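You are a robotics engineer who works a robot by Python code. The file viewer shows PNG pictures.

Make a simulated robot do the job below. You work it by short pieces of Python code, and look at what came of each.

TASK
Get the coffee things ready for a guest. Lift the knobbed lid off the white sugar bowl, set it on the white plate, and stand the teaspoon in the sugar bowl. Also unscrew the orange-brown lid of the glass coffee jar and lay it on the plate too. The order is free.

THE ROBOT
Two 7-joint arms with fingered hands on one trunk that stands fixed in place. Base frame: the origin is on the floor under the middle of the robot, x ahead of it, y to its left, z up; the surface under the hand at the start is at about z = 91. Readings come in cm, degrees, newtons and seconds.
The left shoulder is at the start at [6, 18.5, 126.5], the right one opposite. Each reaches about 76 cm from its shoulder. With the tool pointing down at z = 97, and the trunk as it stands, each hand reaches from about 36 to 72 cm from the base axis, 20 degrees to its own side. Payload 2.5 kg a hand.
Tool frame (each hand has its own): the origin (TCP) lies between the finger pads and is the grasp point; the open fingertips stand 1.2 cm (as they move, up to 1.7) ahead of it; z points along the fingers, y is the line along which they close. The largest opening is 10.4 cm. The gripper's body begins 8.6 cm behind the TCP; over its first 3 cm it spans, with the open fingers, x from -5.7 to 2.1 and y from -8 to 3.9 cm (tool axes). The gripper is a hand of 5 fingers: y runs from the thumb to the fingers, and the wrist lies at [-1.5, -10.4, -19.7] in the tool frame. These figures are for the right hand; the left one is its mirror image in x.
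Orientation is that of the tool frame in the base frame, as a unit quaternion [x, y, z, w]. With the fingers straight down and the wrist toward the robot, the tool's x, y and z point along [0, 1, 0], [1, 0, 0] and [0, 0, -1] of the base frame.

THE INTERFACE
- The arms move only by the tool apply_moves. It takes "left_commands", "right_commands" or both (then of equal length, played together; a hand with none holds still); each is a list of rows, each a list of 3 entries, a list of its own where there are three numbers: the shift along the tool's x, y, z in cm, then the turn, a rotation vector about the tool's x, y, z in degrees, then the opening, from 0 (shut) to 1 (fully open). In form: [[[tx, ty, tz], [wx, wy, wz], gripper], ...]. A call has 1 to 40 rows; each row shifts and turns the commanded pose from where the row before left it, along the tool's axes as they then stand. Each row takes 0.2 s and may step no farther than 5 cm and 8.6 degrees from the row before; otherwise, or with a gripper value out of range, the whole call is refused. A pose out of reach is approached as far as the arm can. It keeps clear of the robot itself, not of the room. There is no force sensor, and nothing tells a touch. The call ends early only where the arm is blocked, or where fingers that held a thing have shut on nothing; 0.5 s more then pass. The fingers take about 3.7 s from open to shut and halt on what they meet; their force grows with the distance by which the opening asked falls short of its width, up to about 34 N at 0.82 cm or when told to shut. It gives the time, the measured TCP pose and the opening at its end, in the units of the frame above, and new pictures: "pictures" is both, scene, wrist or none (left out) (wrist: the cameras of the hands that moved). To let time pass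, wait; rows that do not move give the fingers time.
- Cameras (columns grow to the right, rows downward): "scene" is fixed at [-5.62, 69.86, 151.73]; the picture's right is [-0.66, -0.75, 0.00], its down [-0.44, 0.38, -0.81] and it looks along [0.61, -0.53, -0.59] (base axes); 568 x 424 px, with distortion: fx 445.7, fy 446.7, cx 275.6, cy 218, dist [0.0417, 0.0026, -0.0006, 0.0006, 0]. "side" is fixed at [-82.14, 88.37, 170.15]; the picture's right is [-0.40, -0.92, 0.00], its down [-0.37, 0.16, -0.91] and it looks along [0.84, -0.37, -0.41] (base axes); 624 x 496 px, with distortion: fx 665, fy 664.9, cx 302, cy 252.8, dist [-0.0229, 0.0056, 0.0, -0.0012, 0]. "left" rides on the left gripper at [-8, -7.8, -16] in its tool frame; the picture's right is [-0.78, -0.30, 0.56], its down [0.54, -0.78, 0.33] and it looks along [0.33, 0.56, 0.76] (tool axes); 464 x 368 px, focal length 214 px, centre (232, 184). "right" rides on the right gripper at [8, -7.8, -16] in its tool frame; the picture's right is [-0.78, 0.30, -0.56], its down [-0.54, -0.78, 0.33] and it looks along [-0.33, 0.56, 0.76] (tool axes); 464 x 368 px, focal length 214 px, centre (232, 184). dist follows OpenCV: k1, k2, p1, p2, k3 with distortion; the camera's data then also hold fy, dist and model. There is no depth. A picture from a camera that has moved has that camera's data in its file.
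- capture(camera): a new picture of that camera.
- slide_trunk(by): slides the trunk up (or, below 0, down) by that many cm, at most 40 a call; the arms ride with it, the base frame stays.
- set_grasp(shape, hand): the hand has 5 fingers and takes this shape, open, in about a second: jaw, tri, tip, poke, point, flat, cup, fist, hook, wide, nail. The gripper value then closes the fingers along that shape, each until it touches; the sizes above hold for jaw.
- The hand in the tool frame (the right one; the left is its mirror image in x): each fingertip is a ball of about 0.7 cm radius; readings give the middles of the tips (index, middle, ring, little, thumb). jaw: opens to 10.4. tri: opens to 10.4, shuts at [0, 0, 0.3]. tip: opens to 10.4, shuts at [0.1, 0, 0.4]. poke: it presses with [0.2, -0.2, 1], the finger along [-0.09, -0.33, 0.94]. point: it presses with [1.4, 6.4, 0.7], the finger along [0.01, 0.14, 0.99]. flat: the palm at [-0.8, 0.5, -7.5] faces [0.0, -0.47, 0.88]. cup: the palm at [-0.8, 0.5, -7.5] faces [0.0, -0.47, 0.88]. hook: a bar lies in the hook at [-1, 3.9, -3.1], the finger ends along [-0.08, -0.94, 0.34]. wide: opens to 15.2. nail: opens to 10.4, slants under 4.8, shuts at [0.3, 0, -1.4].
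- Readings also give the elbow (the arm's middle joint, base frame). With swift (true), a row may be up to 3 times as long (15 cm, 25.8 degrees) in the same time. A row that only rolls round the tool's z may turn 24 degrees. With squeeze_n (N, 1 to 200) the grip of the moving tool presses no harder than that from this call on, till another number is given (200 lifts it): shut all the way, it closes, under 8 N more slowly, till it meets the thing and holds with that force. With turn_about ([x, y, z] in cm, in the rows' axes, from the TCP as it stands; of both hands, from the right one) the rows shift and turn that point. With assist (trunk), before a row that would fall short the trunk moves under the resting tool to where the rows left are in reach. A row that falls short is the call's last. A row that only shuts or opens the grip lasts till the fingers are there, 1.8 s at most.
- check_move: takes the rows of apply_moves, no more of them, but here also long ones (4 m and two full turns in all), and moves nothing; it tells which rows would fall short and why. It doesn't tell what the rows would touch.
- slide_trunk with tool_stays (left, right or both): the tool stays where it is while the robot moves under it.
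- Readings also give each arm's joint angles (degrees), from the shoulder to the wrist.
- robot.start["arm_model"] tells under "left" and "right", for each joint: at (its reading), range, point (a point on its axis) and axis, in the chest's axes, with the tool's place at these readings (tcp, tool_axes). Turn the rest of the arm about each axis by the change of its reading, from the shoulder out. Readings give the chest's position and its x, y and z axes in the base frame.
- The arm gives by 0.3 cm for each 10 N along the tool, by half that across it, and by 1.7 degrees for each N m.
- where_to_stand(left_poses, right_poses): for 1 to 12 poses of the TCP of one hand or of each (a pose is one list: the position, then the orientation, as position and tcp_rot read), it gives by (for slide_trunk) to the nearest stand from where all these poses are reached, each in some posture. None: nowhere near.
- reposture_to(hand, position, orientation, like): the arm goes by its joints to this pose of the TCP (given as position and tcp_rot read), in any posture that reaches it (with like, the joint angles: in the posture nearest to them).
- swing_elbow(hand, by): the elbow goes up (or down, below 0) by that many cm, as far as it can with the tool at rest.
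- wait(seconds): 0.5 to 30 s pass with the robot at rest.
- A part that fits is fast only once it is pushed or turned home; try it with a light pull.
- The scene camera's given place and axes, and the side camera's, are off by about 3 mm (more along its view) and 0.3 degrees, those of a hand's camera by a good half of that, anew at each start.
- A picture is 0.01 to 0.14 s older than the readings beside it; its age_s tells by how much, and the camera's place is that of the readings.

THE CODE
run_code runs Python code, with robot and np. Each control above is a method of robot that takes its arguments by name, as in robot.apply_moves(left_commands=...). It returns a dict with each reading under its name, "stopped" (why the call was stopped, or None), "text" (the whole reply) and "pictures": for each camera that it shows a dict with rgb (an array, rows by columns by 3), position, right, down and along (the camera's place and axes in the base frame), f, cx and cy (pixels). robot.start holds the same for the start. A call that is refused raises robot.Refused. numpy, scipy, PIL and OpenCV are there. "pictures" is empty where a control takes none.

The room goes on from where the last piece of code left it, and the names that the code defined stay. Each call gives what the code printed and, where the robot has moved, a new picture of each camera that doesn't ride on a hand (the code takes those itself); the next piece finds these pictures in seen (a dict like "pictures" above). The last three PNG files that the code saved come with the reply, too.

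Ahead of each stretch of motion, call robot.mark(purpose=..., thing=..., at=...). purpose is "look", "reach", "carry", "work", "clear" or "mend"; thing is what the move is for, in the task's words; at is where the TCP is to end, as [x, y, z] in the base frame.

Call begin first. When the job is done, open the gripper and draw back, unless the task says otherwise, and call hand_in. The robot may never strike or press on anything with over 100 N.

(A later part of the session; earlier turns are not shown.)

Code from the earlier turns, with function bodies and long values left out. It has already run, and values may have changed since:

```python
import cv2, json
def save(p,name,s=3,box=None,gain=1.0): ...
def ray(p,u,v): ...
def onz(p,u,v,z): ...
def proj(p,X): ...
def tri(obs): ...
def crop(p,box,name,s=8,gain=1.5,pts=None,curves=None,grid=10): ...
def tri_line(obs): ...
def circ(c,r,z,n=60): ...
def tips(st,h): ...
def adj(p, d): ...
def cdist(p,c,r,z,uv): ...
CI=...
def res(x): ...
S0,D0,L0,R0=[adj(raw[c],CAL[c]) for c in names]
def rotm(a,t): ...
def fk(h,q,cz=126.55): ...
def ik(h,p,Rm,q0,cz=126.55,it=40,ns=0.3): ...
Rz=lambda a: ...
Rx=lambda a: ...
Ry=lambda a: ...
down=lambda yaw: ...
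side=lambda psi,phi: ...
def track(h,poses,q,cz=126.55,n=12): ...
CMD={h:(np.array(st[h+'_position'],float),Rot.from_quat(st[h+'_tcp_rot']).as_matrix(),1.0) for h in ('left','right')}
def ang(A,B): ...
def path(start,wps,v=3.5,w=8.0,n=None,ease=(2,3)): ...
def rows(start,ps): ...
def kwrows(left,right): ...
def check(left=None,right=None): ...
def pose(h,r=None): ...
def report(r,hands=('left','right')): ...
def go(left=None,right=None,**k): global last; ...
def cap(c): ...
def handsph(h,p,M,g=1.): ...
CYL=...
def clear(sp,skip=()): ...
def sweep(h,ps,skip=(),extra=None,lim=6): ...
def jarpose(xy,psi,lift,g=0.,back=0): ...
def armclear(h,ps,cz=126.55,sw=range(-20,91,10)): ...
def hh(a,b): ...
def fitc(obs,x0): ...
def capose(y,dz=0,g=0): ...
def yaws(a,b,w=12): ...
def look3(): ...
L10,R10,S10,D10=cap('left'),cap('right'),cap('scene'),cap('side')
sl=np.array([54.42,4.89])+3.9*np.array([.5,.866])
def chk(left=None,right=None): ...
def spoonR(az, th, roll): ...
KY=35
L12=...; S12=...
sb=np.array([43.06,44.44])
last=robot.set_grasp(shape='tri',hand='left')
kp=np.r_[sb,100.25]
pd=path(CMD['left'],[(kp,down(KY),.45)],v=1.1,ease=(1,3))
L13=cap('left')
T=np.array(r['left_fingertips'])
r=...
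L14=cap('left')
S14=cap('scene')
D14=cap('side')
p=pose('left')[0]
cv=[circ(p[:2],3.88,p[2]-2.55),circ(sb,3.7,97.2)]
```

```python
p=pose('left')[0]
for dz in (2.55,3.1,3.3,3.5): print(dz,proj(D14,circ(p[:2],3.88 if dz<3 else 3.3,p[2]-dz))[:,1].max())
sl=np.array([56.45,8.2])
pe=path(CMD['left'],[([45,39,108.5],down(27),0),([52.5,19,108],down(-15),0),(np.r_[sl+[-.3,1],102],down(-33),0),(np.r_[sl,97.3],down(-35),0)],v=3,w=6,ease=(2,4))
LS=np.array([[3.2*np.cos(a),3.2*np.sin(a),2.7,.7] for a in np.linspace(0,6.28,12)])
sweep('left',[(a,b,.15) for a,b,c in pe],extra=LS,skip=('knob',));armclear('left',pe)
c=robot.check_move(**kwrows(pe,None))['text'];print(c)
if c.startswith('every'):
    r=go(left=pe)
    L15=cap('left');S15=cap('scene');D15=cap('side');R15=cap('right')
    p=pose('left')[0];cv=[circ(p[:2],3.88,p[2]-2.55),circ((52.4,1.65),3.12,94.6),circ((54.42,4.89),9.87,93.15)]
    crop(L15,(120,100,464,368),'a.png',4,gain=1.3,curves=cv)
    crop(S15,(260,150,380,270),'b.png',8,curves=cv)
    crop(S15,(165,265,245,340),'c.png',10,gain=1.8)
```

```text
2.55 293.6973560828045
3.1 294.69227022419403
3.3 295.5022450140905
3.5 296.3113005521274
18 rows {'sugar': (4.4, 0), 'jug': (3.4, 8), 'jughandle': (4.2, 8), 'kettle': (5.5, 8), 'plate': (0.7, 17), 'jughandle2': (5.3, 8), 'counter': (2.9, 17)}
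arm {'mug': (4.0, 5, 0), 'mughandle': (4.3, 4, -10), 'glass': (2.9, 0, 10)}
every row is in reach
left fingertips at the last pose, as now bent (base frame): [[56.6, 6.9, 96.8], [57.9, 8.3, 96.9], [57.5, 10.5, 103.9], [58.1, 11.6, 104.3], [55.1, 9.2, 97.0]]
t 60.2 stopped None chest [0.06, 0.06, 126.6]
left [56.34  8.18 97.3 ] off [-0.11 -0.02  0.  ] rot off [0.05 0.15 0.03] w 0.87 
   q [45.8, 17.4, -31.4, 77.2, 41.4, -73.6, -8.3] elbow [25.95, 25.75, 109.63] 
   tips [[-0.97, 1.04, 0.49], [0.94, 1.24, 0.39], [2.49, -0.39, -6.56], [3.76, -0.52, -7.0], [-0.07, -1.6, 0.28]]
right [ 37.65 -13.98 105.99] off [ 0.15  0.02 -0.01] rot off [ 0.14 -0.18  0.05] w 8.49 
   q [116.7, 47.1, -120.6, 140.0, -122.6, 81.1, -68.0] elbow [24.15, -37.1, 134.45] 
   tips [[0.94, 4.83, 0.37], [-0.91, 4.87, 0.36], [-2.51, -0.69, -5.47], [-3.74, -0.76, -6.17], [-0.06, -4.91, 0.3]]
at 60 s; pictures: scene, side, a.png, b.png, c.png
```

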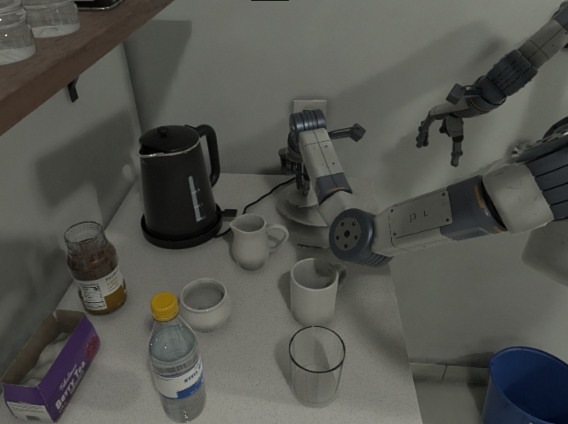

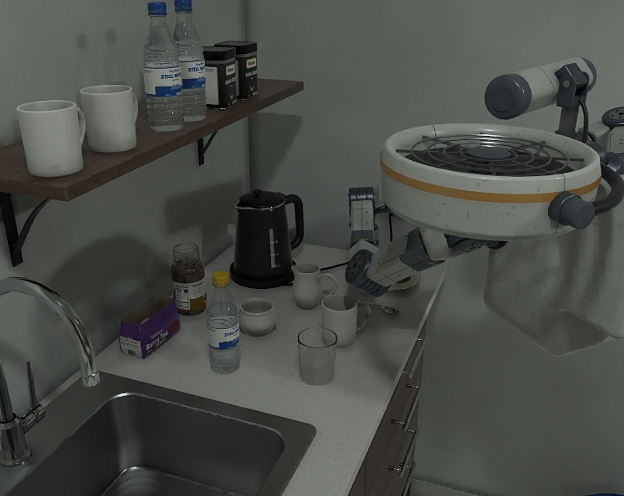

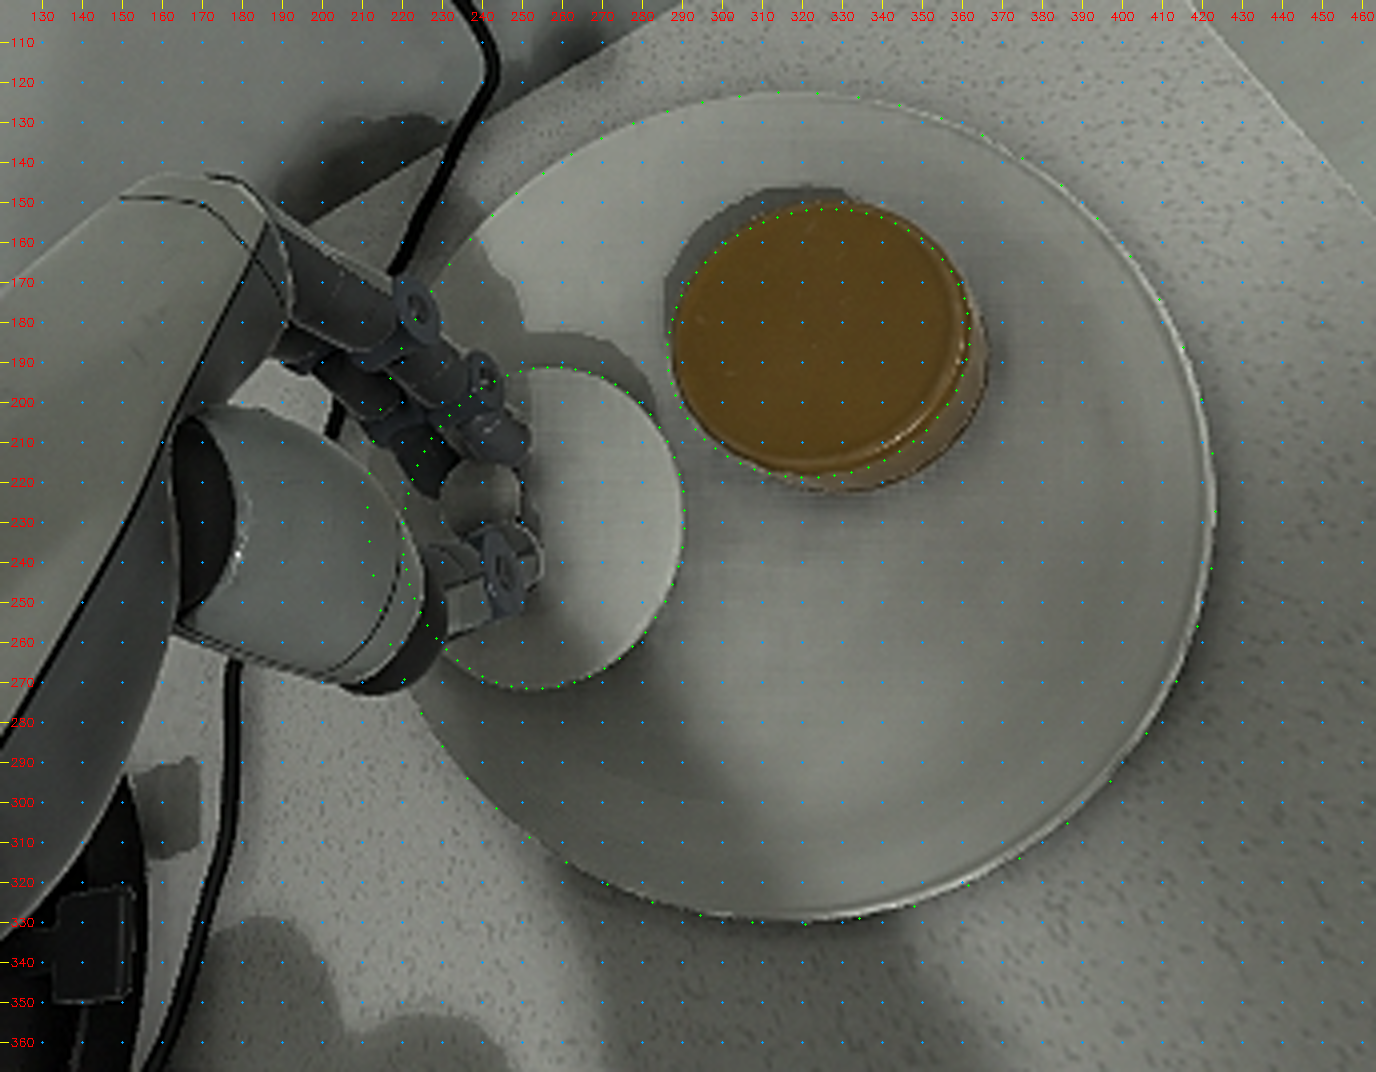

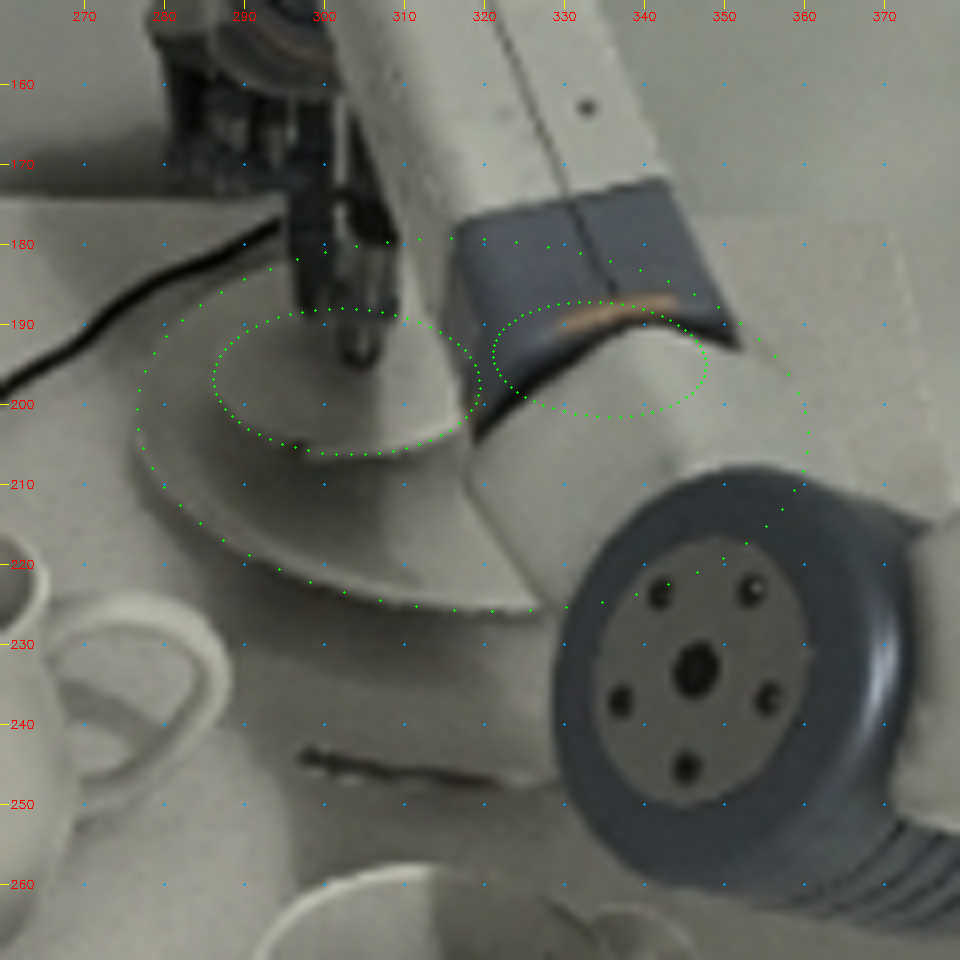

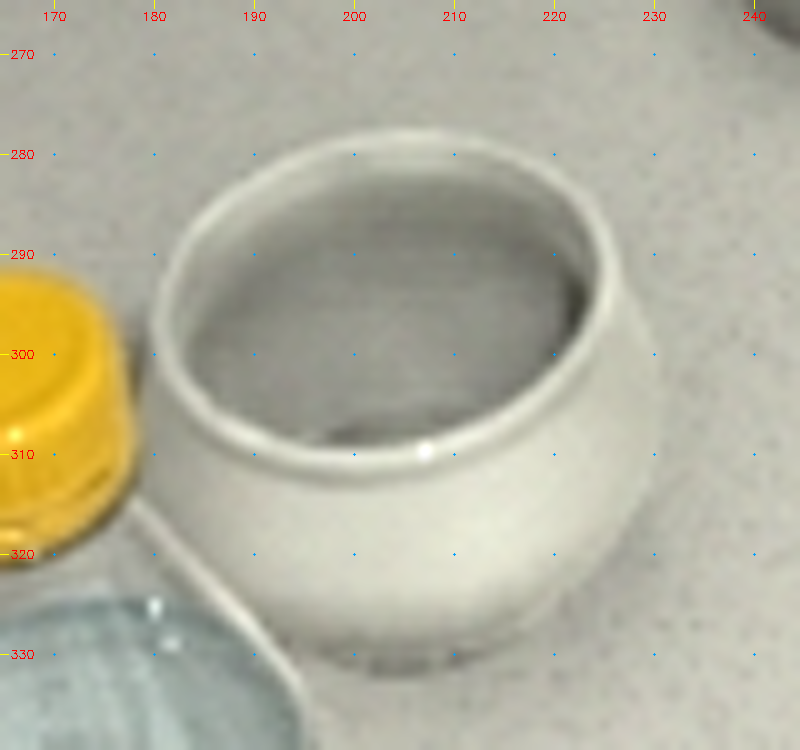

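```python
r=go(left=path(CMD['left'],[(np.r_[sl,95.15],down(-35),0)],n=5))
L16=cap('left');S16=cap('scene')
p=pose('left')[0];cv=[circ(p[:2],3.88,p[2]-2.55)]
crop(L16,(190,140,380,290),'a.png',6,gain=1.3,curves=cv)
crop(S16,(265,170,345,240),'b.png',12,curves=cv)
```

```text
t 61.6 stopped None chest [0.05, 0.06, 126.6]
left [56.28  8.22 95.16] off [-0.17  0.02  0.01] rot off [0.1  0.05 0.03] w 0.88 
   q [43.9, 17.0, -31.9, 75.4, 40.8, -70.4, -9.5] elbow [25.33, 25.53, 108.64] 
   tips [[-0.97, 1.04, 0.49], [0.94, 1.24, 0.39], [2.49, -0.39, -6.56], [3.76, -0.52, -7.0], [-0.07, -1.6, 0.28]]
right [ 37.64 -13.98 105.99] off [ 0.14  0.02 -0.01] rot off [ 0.14 -0.18  0.05] w 8.49 
   q [116.7, 47.1, -120.6, 140.0, -122.7, 81.1, -68.0] elbow [24.15, -37.1, 134.45] 
   tips [[0.94, 4.83, 0.37], [-0.91, 4.87, 0.36], [-2.51, -0.69, -5.47], [-3.74, -0.76, -6.17], [-0.06, -4.91, 0.3]]
at 62 s; pictures: scene, side, a.png, b.png
```

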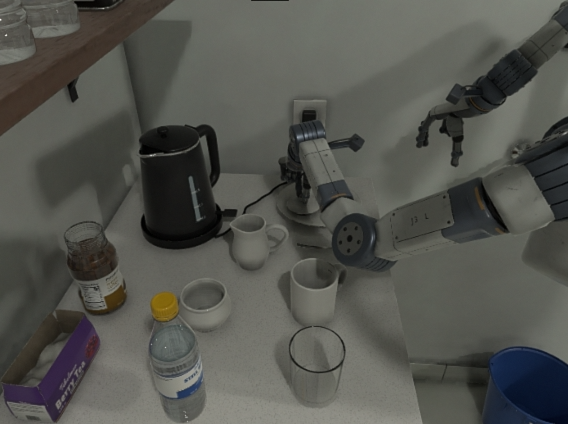

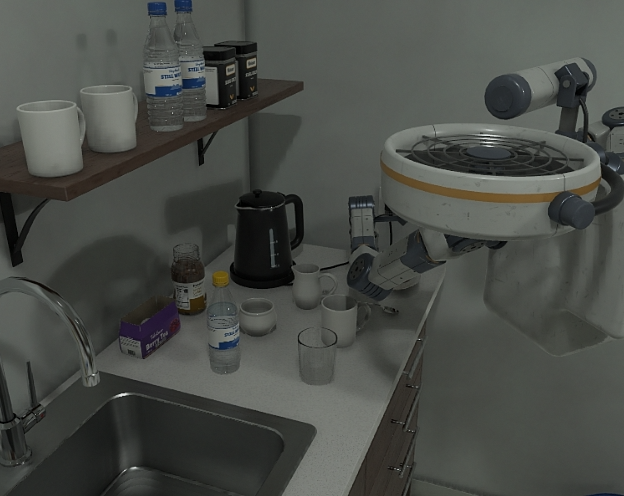

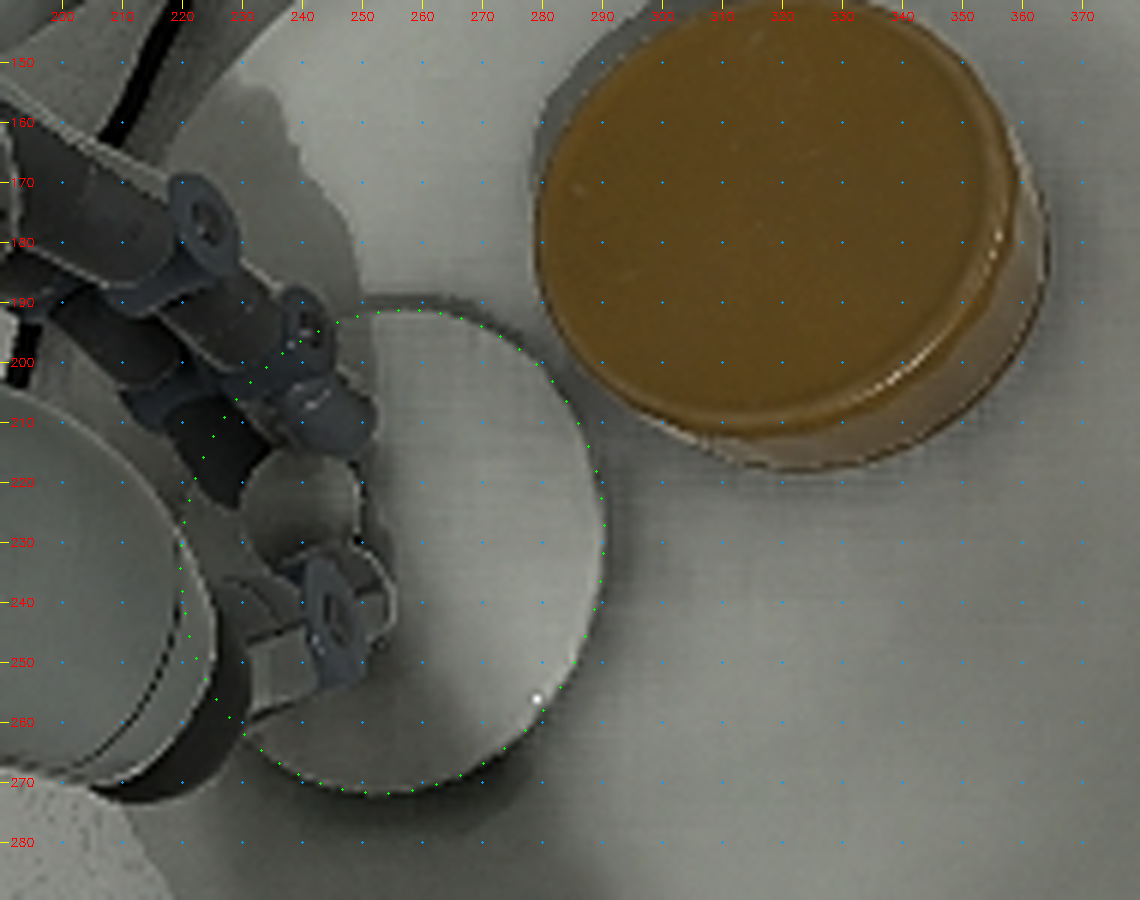

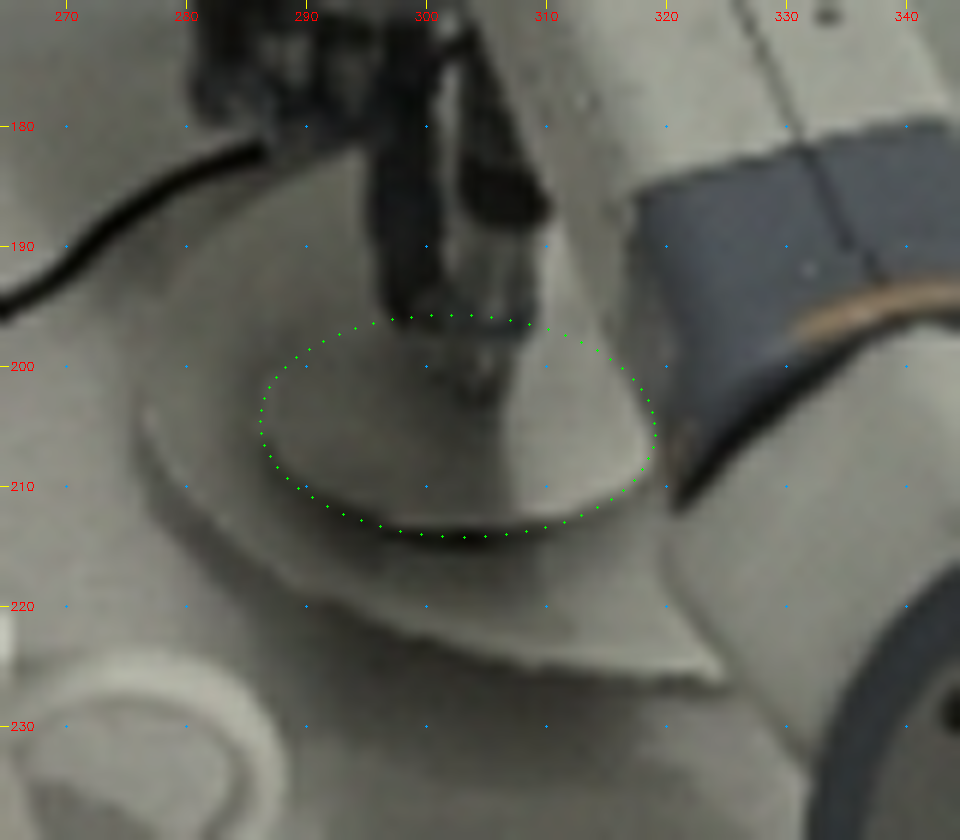

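```python
z=94.93
r=go(left=[(np.r_[sl,z],down(-35),0.)])
robot.mark(purpose='clear',thing='knobbed lid of the sugar bowl',at=[float(sl[0]),float(sl[1]),z+8])
r=go(left=[(np.r_[sl,z],down(-35),.4)])
print(r['left_grip_width'])
if r['left_grip_width']>3.3:
    r=robot.slide_trunk(by=8);last=r
    for h in CMD: CMD[h]=(CMD[h][0]+[0,0,8],CMD[h][1],CMD[h][2])
    report(r)
L17=cap('left');S17=cap('scene')
crop(L17,(120,100,464,368),'a.png',4,gain=1.3)
crop(S17,(265,170,385,270),'b.png',9)
```

```text
t 62.0 stopped None chest [0.03, 0.06, 126.6]
left [56.36  8.13 95.1 ] off [-0.09 -0.07  0.17] rot off [-0.05  0.1   0.03] w 0.89 
   q [43.9, 17.0, -31.9, 75.3, 40.8, -70.1, -9.5] elbow [25.32, 25.55, 109.22] 
   tips [[-0.97, 1.04, 0.49], [0.94, 1.24, 0.39], [2.49, -0.39, -6.56], [3.76, -0.52, -7.0], [-0.07, -1.6, 0.28]]
right [ 37.63 -13.98 106.  ] off [ 0.13  0.02 -0.  ] rot off [ 0.14 -0.18  0.05] w 8.49 
   q [116.6, 47.1, -120.6, 140.0, -122.7, 81.1, -68.0] elbow [24.15, -37.1, 134.45] 
   tips [[0.94, 4.83, 0.37], [-0.91, 4.87, 0.36], [-2.51, -0.69, -5.47], [-3.74, -0.76, -6.17], [-0.06, -4.91, 0.3]]
t 63.5 stopped None chest [0.05, 0.06, 126.6]
left [56.27  8.17 94.98] off [-0.18 -0.03  0.05] rot off [-0.    0.26  0.03] w 4.13 
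   q [43.8, 17.0, -31.9, 75.2, 40.7, -70.1, -9.6] elbow [25.32, 25.55, 109.22] 
   tips [[-0.86, 2.79, 0.36], [0.78, 2.78, 0.41], [2.4, -0.68, -5.63], [3.7, -0.87, -6.27], [0.01, -2.88, 0.35]]
right [ 37.62 -13.98 106.01] off [0.12 0.02 0.01] rot off [ 0.14 -0.18  0.05] w 8.49 
   q [116.7, 47.1, -120.5, 140.0, -122.6, 81.2, -68.0] elbow [24.15, -37.1, 134.45] 
   tips [[0.94, 4.83, 0.37], [-0.91, 4.87, 0.36], [-2.51, -0.69, -5.47], [-3.74, -0.76, -6.17], [-0.06, -4.91, 0.3]]
4.13
t 65.1 stopped None chest [0.06, -0.08, 134.47]
left [ 56.47   8.22 102.85] off [ 0.02  0.02 -0.08] rot off [-0.    0.26  0.03] w 4.13 
   q [43.8, 17.0, -32.0, 75.1, 40.8, -70.0, -9.6] elbow [25.1, 25.43, 117.03] 
   tips [[-0.86, 2.79, 0.36], [0.78, 2.78, 0.41], [2.45, -0.67, -5.45], [3.7, -0.87, -6.27], [0.01, -2.88, 0.35]]
right [ 37.6  -14.   113.82] off [ 0.1   0.   -0.18] rot off [ 0.14 -0.18  0.05] w 8.49 
   q [116.9, 47.0, -120.7, 140.0, -122.5, 81.0, -67.9] elbow [24.01, -36.8, 142.58] 
   tips [[0.94, 4.83, 0.37], [-0.91, 4.87, 0.36], [-2.51, -0.69, -5.47], [-3.74, -0.76, -6.17], [-0.06, -4.91, 0.3]]
at 65 s; pictures: scene, side, a.png, b.png
```

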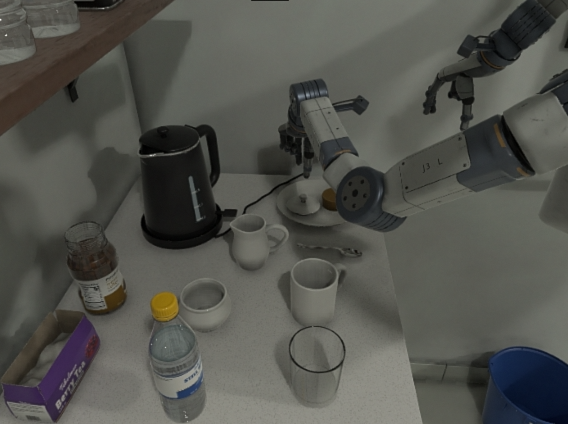

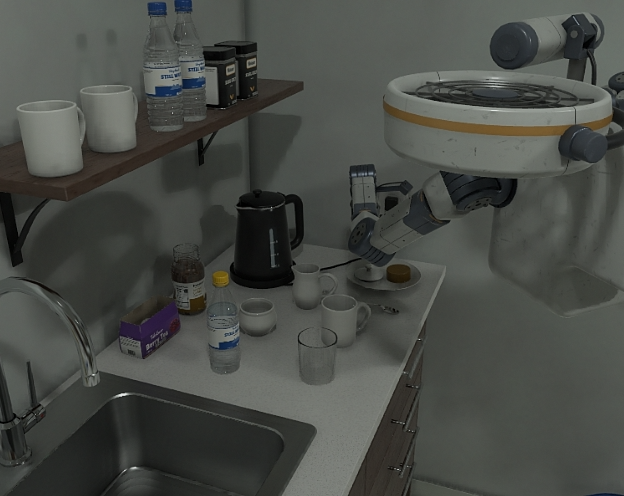

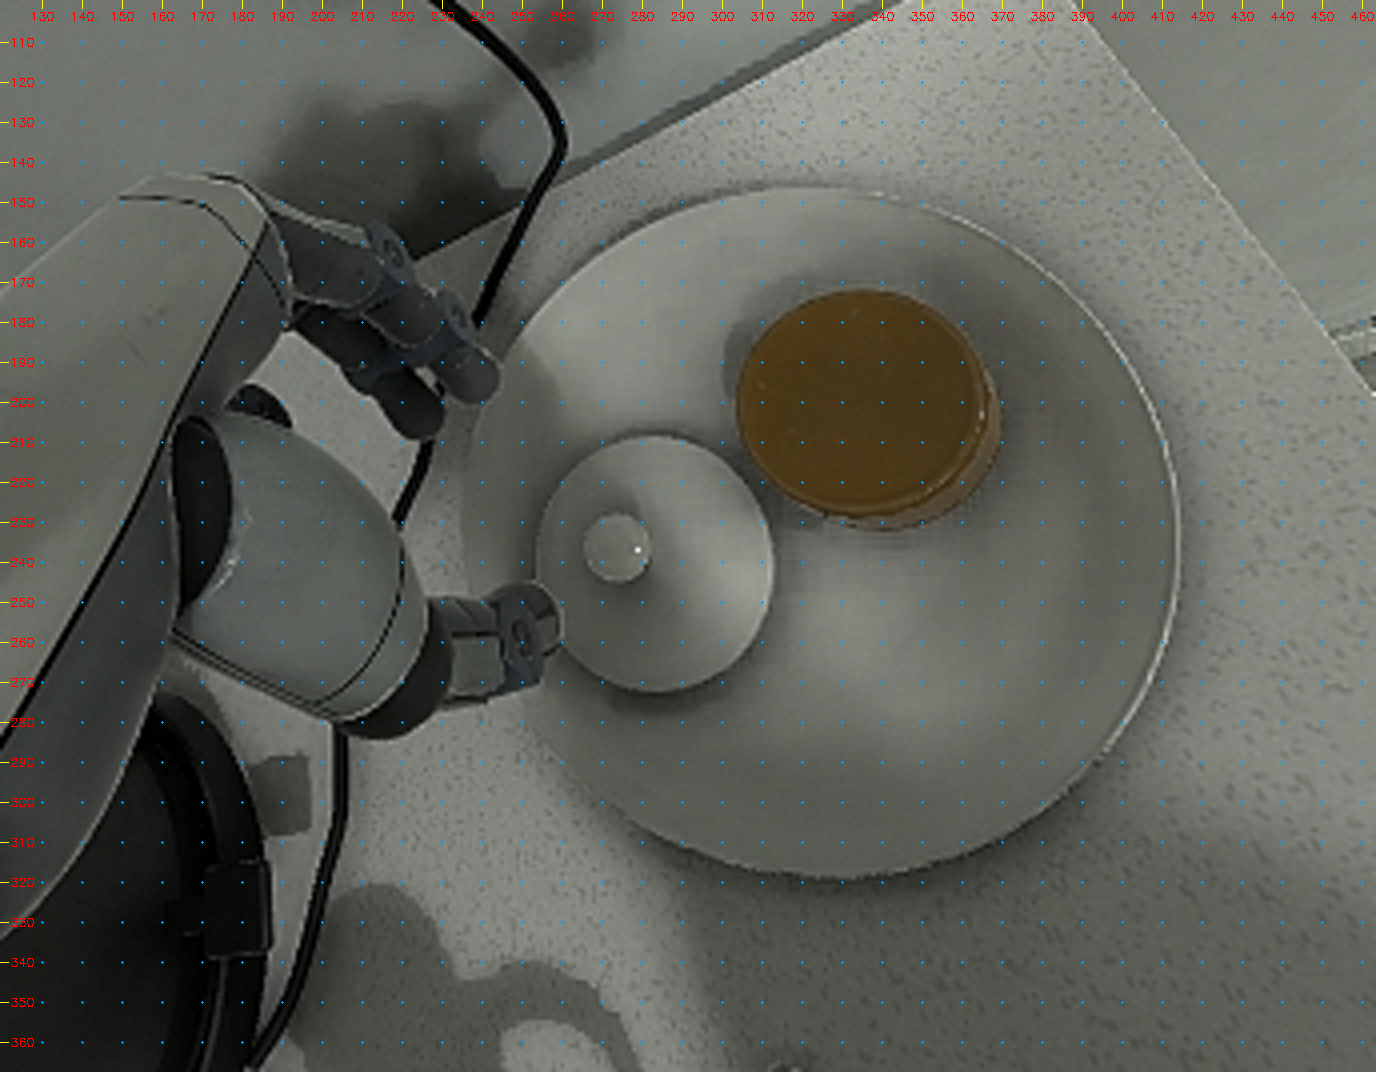

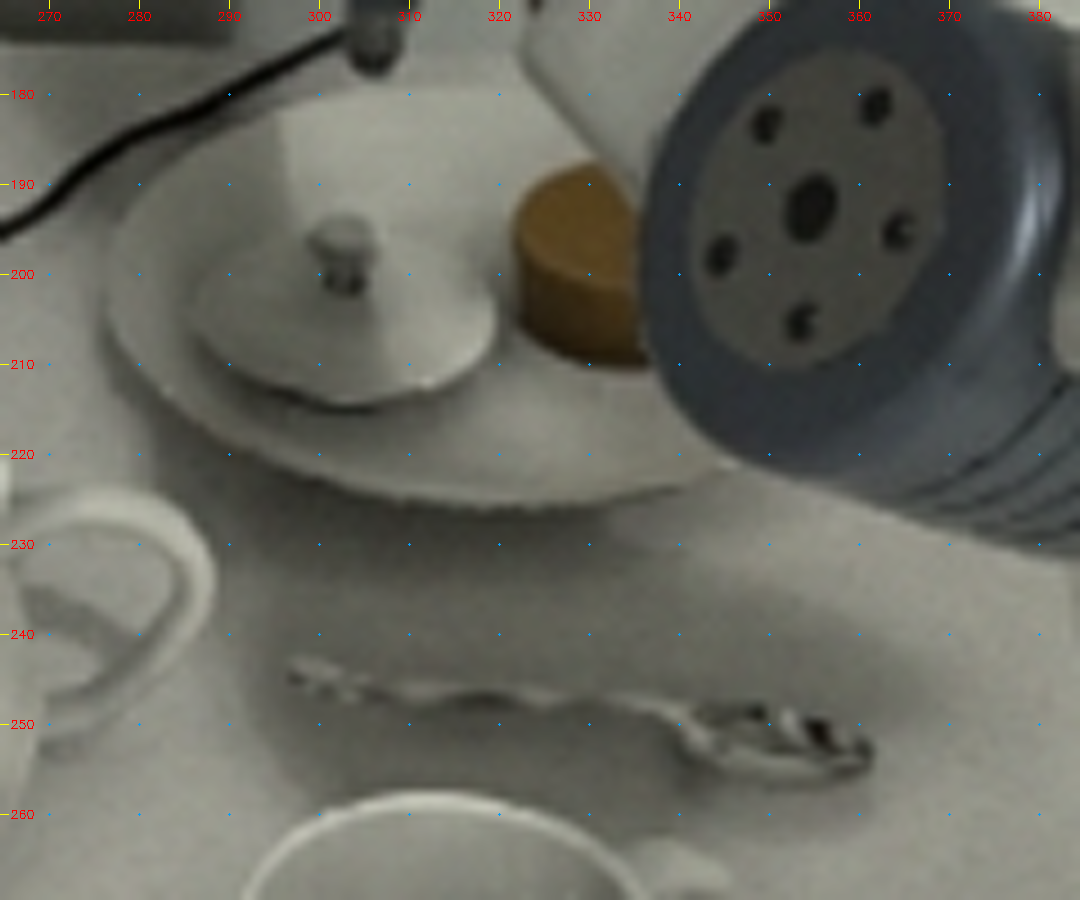

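```python
del CYL['knob'];CYL['sugar']=(43.06,44.44,4.6,97.5);CYL['slid']=(56.3,8.2,3.9,93.8);CYL['sknob']=(56.3,8.2,1,95.6);CYL['jlid']=(52.4,1.6,3.2,94.7)
E=np.array([47.64,18.37]);N=np.array([39.76,13.51]);ds=(E-N)/np.linalg.norm(E-N);SY=np.degrees(np.arctan2(ds[1],ds[0]))-90
gp=E-3.2*ds;print(gp,SY,'tip',tri([(S17,361.5,253),(R0,82.5,282.5),(D0,398.5,310.7)]))
hv=(np.r_[gp+.3*ds,95.],down(SY),.2)
pf=path((CMD['left'][0],CMD['left'][1],1.),[(np.r_[gp+[1,-1.5],101.5],down(SY+3),.25),hv],v=1.4,w=5)
sweep('left',pf);armclear('left',pf,134.5)
sweep('left',[(np.r_[gp+.3*ds,z],down(SY),.2) for z in (91.5,91,90.3)])
M=spoonR(260,60,25);pp=np.r_[sb,92]+11*M[:,0]
chk(pf+[(np.r_[gp,90.5],down(SY),.2),(np.r_[gp,106],down(SY),.2),(pp+[0,0,11],M,.1),(pp,M,.1)])
robot.mark(purpose='reach',thing='teaspoon',at=[float(gp[0]),float(gp[1]),90.8])
last=robot.set_grasp(shape='nail',hand='left');CMD['left']=(CMD['left'][0],CMD['left'][1],1.)
r=go(left=pf)
L18=cap('left');S18=cap('scene');D18=cap('side')
sp=np.array([[47.64,18.37,91.37],[39.76,13.51,92.33],np.r_[gp,91.6]])
crop(L18,(160,120,464,368),'a.png',4,gain=1.3,pts=np.r_[sp,tips(r,'left')])
crop(S18,(230,150,385,275),'b.png',8,pts=np.r_[sp,tips(r,'left')])
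crop(D18,(290,200,420,330),'c.png',8,pts=np.r_[sp,tips(r,'left')])
```

```text
[44.92 16.69] -58.335737164253885 tip (array([35.67, 11.4 , 92.61]), [array([0.1, 0.2]), array([0.4, 0.4]), array([-0.4, -0.2])])
17 rows {'jug': (4.7, 16), 'jughandle': (3.0, 16), 'plate': (2.7, 16), 'jughandle2': (1.9, 16), 'counter': (2.8, 16)}
arm {}
3 rows {'jug': (2.3, 2), 'jughandle': (0.4, 2), 'mug': (5.7, 2), 'mughandle': (5.3, 2), 'plate': (1.0, 0), 'jughandle2': (0.4, 2), 'slid': (4.7, 2), 'counter': (-0.8, 1)}
every row is in reach
t 69.9 stopped None chest [0.05, -0.08, 134.47]
left [45.02 16.98 94.9 ] off [-0.15  0.13 -0.1 ] rot off [-0.03  0.11 -0.09] w 2.11 
   q [21.4, 36.3, -25.2, 87.8, 66.0, -65.9, -44.5] elbow [15.59, 33.8, 114.57] 
   tips [[-0.26, 1.56, -1.41], [0.92, -0.36, -4.74], [2.45, -0.67, -5.45], [3.58, -0.81, -6.2], [-0.16, -1.9, -1.56]]
right [ 37.63 -14.04 113.91] off [ 0.13 -0.04 -0.09] rot off [ 0.14 -0.18  0.05] w 8.49 
   q [117.0, 47.0, -120.6, 140.1, -122.4, 81.1, -68.0] elbow [24.01, -36.8, 142.58] 
   tips [[0.94, 4.83, 0.37], [-0.91, 4.87, 0.36], [-2.51, -0.69, -5.47], [-3.74, -0.76, -6.17], [-0.06, -4.91, 0.3]]
at 70 s; pictures: scene, side, a.png, b.png, c.png
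```

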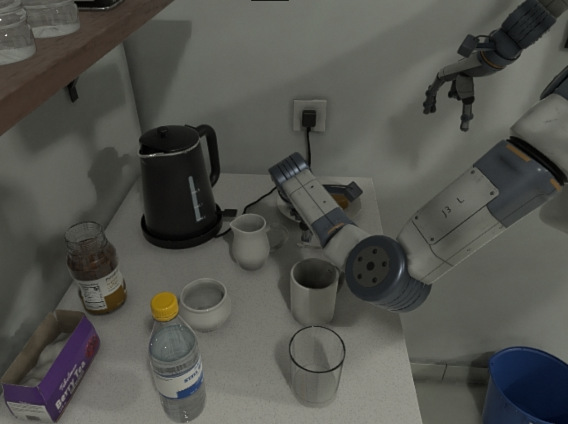

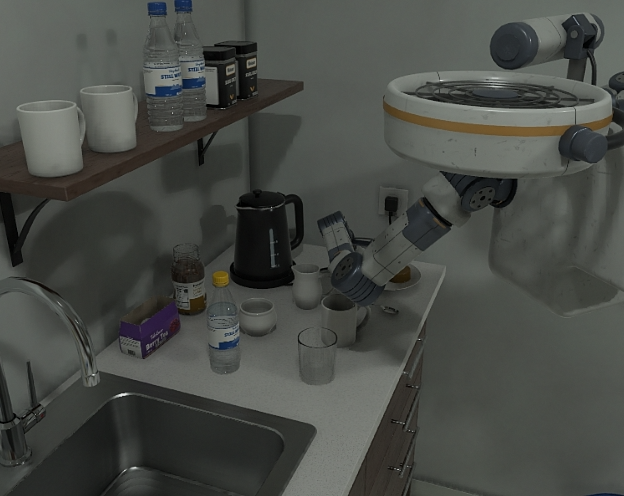

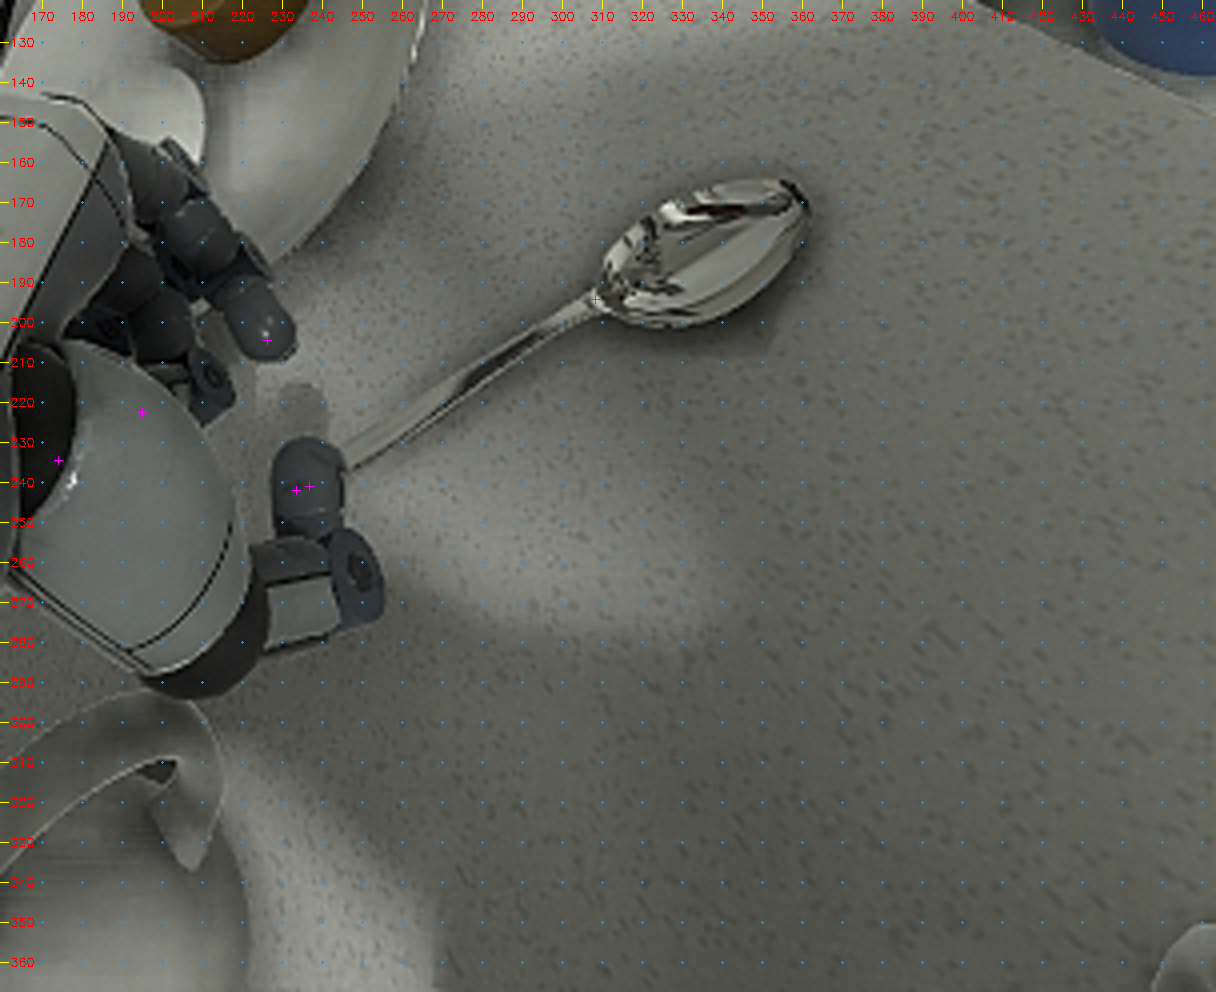

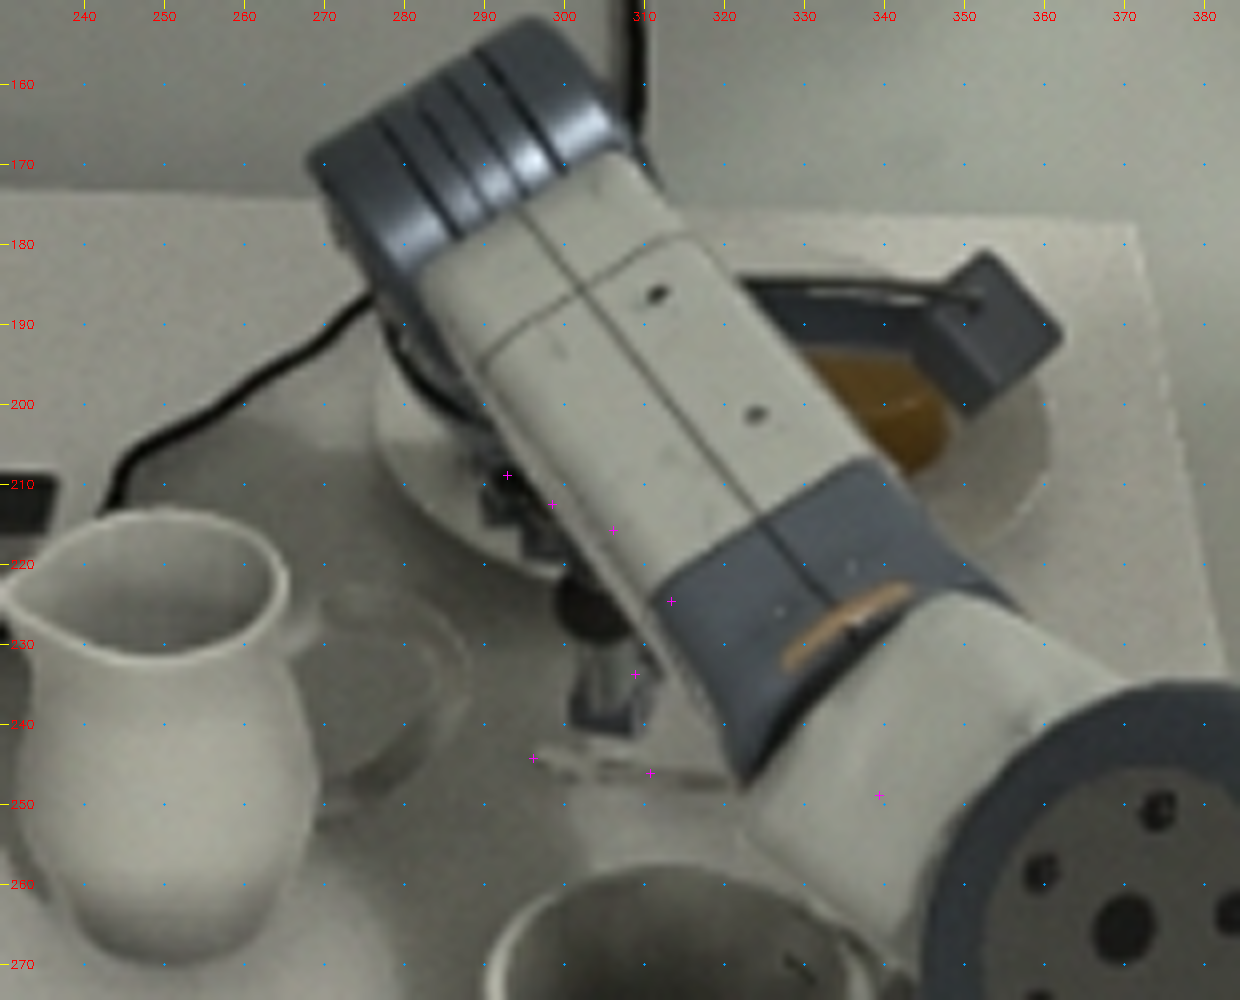

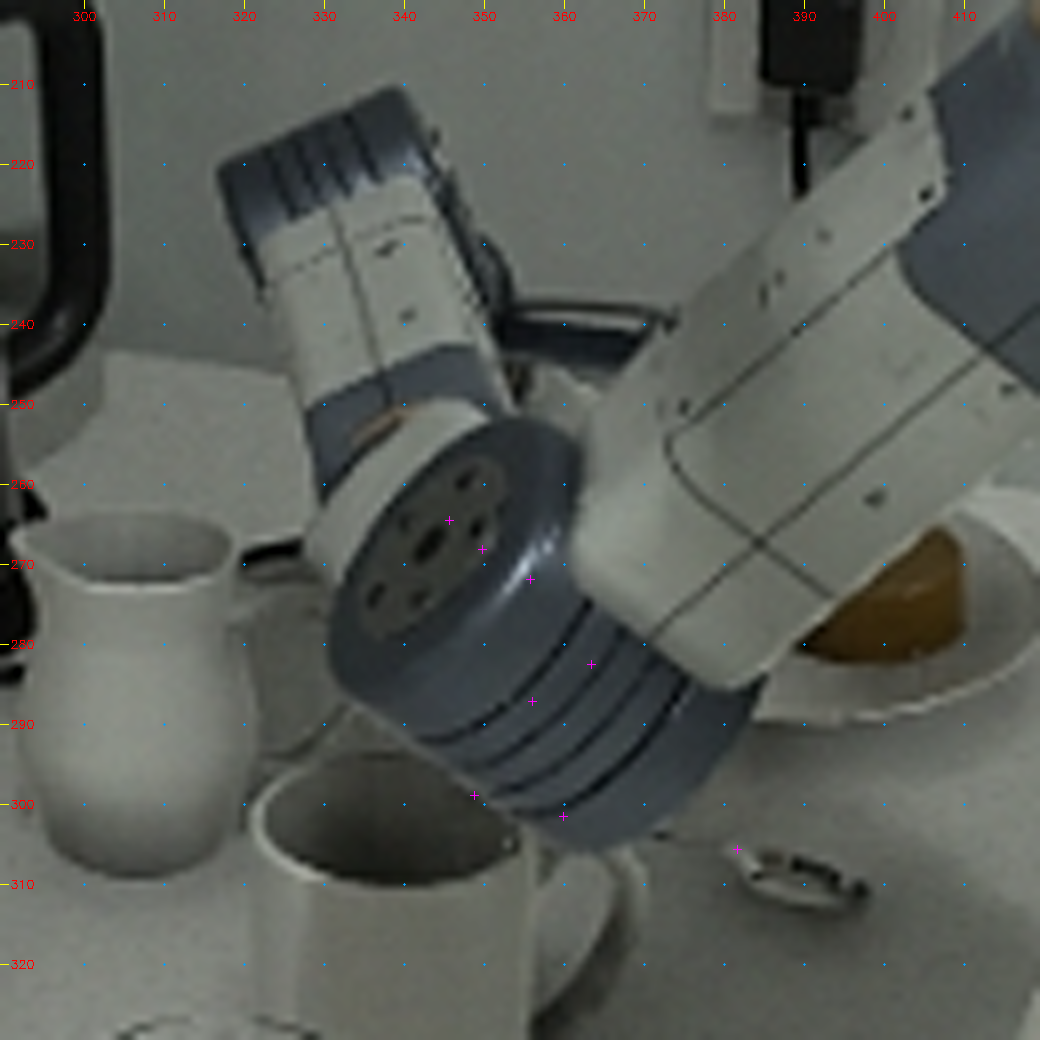

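```python
from scipy.ndimage import map_coordinates,gaussian_filter
def ortho(p,c,z,half=2.5,res=.05):
    g=np.arange(-half,half,res);X,Y=np.meshgrid(g+c[0],g+c[1]);uv=proj(p,np.c_[X.ravel(),Y.ravel(),X.ravel()*0+z])
    im=map_coordinates(p['rgb'].mean(2),[uv[:,1],uv[:,0]],order=1).reshape(X.shape)
    return (gaussian_filter(im,1)-gaussian_filter(im,5)).astype(np.float32)
for a,b,c in [(L17,L18,(41,6)),(L15,L18,(41.5,7)),(R10,L15,(46,-3)),(R10,L17,(54,18.5)),(L12,L13,(52,43))]:
    A_=ortho(a,c,91,1.6);B_=ortho(b,c,91,2.6);m=cv2.matchTemplate(B_,A_,cv2.TM_CCOEFF_NORMED);i,j=np.unravel_index(m.argmax(),m.shape)
    d=np.array([j-20,i-20])*.05
    print(round(float(m.max()),2),d,tri([(a,*proj(a,[*c,91])[0]),(b,*proj(b,[*(np.array(c)+d),91])[0])]))
ys=np.array([ds[1],-ds[0]])
for z in (91.3,91.6,91.9):
    print(z,[((onz(p_,u,v,z)[:2]-E)@np.c_[ds,ys]).round(2) for p_,u,v in [(L18,250,231.7),(L18,260,225.7),(R0,87.6,221),(L0,410,170.6),(S17,315,246.4)]])
crop(L18,(200,170,330,280),'a.png',8,gain=1.5)
```

```text
0.15 [-0.25 -0.85] (array([40.82,  5.81, 91.62]), [array([5.6, 0.3]), array([-2.6,  2.4])])
0.16 [ 0.75 -0.1 ] (array([41.81,  7.13, 91.66]), [array([-5.,  0.]), array([ 1.7, -1.8])])
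0.25 [0.6 0.4] (array([46.38, -1.72, 93.04]), [array([ 0.7, -1.5]), array([1.7, 1.6])])
0.16 [-0.25 -0.4 ] (array([54.71, 19.43, 87.87]), [array([-0.4,  0.5]), array([-0.2, -0.3])])
0.35 [-0.2 -0.8] (array([54.59, 44.87, 84.  ]), [array([ 1.7, -0.7]), array([-1.8,  0.7])])
91.3 [array([-2.2 ,  0.13]), array([-3.48,  0.15]), array([-3.87, -0.05]), array([-4.44,  0.05]), array([-3.99,  0.57])]
91.6 [array([-2.33,  0.01]), array([-3.59,  0.03]), array([-3.93, -0.06]), array([-4.47, -0.07]), array([-4.06,  0.21])]
91.9 [array([-2.46, -0.11]), array([-3.71, -0.09]), array([-3.99, -0.07]), array([-4.5 , -0.19]), array([-4.13, -0.15])]
at 70 s; pictures: a.png
```

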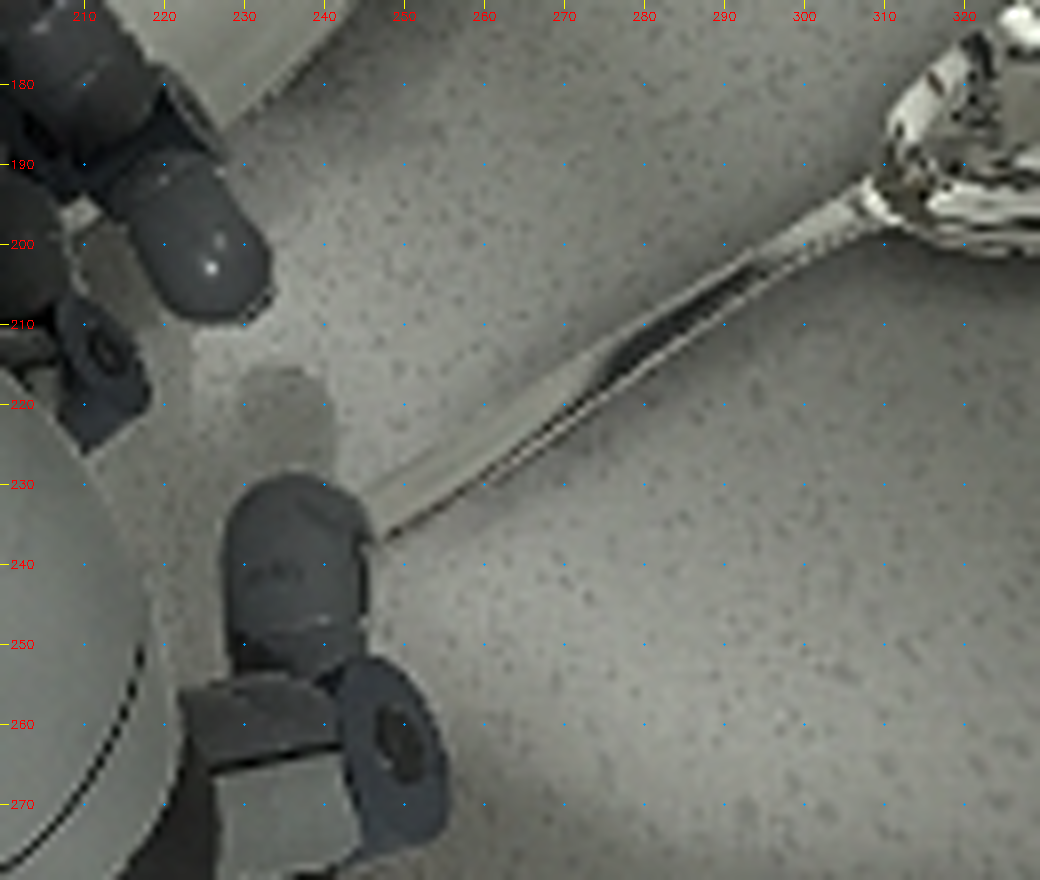

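```python
gp=E-3.9*ds
tp=gp+.22*ds+.2*ys
pg=path(CMD['left'],[(np.r_[tp,92.8],down(SY),.19),(np.r_[tp,90.3],down(SY),.19)],v=1.,ease=(1,3))
pg=[(a,b,.2) for a,b,c in pg]
r=go(left=pg)
print(tips(r,'left'),(tips(r,'left')[:,:2]-E)@np.c_[ds,ys])
L19=cap('left');S19=cap('scene');D19=cap('side')
crop(L19,(150,130,380,368),'a.png',5,gain=1.4)
crop(S19,(225,190,375,275),'b.png',9,gain=1.8,pts=tips(r,'left')[[0,4]])
crop(D19,(285,235,410,325),'c.png',9,gain=1.8)
```

```text
t 71.8 stopped None chest [0.03, -0.09, 134.47]
left [44.52 16.27 90.36] off [-0.09  0.    0.06] rot off [ 0.    0.   -0.09] w 2.0 
   q [19.1, 33.0, -26.8, 81.3, 64.9, -60.1, -49.8] elbow [15.09, 32.36, 113.27] 
   tips [[-0.36, 1.59, -1.38], [0.81, -0.37, -4.71], [2.45, -0.67, -5.45], [3.57, -0.81, -6.2], [-0.15, -1.78, -1.45]]
right [ 37.61 -14.05 113.92] off [ 0.11 -0.05 -0.08] rot off [ 0.14 -0.18  0.05] w 8.49 
   q [117.0, 47.0, -120.7, 140.1, -122.4, 81.1, -68.0] elbow [24.01, -36.8, 142.58] 
   tips [[0.94, 4.83, 0.37], [-0.91, 4.87, 0.36], [-2.51, -0.69, -5.47], [-3.74, -0.76, -6.17], [-0.06, -4.91, 0.3]]
[[45.05 14.73 91.74]
 [45.02 17.01 95.07]
 [46.26 18.12 95.81]
 [47.14 18.83 96.56]
 [43.46 17.71 91.81]] [[-4.12  1.74]
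 [-2.95 -0.22]
 [-1.31 -0.52]
 [-0.19 -0.65]
 [-3.91 -1.63]]
at 72 s; pictures: scene, side, a.png, b.png, c.png
```

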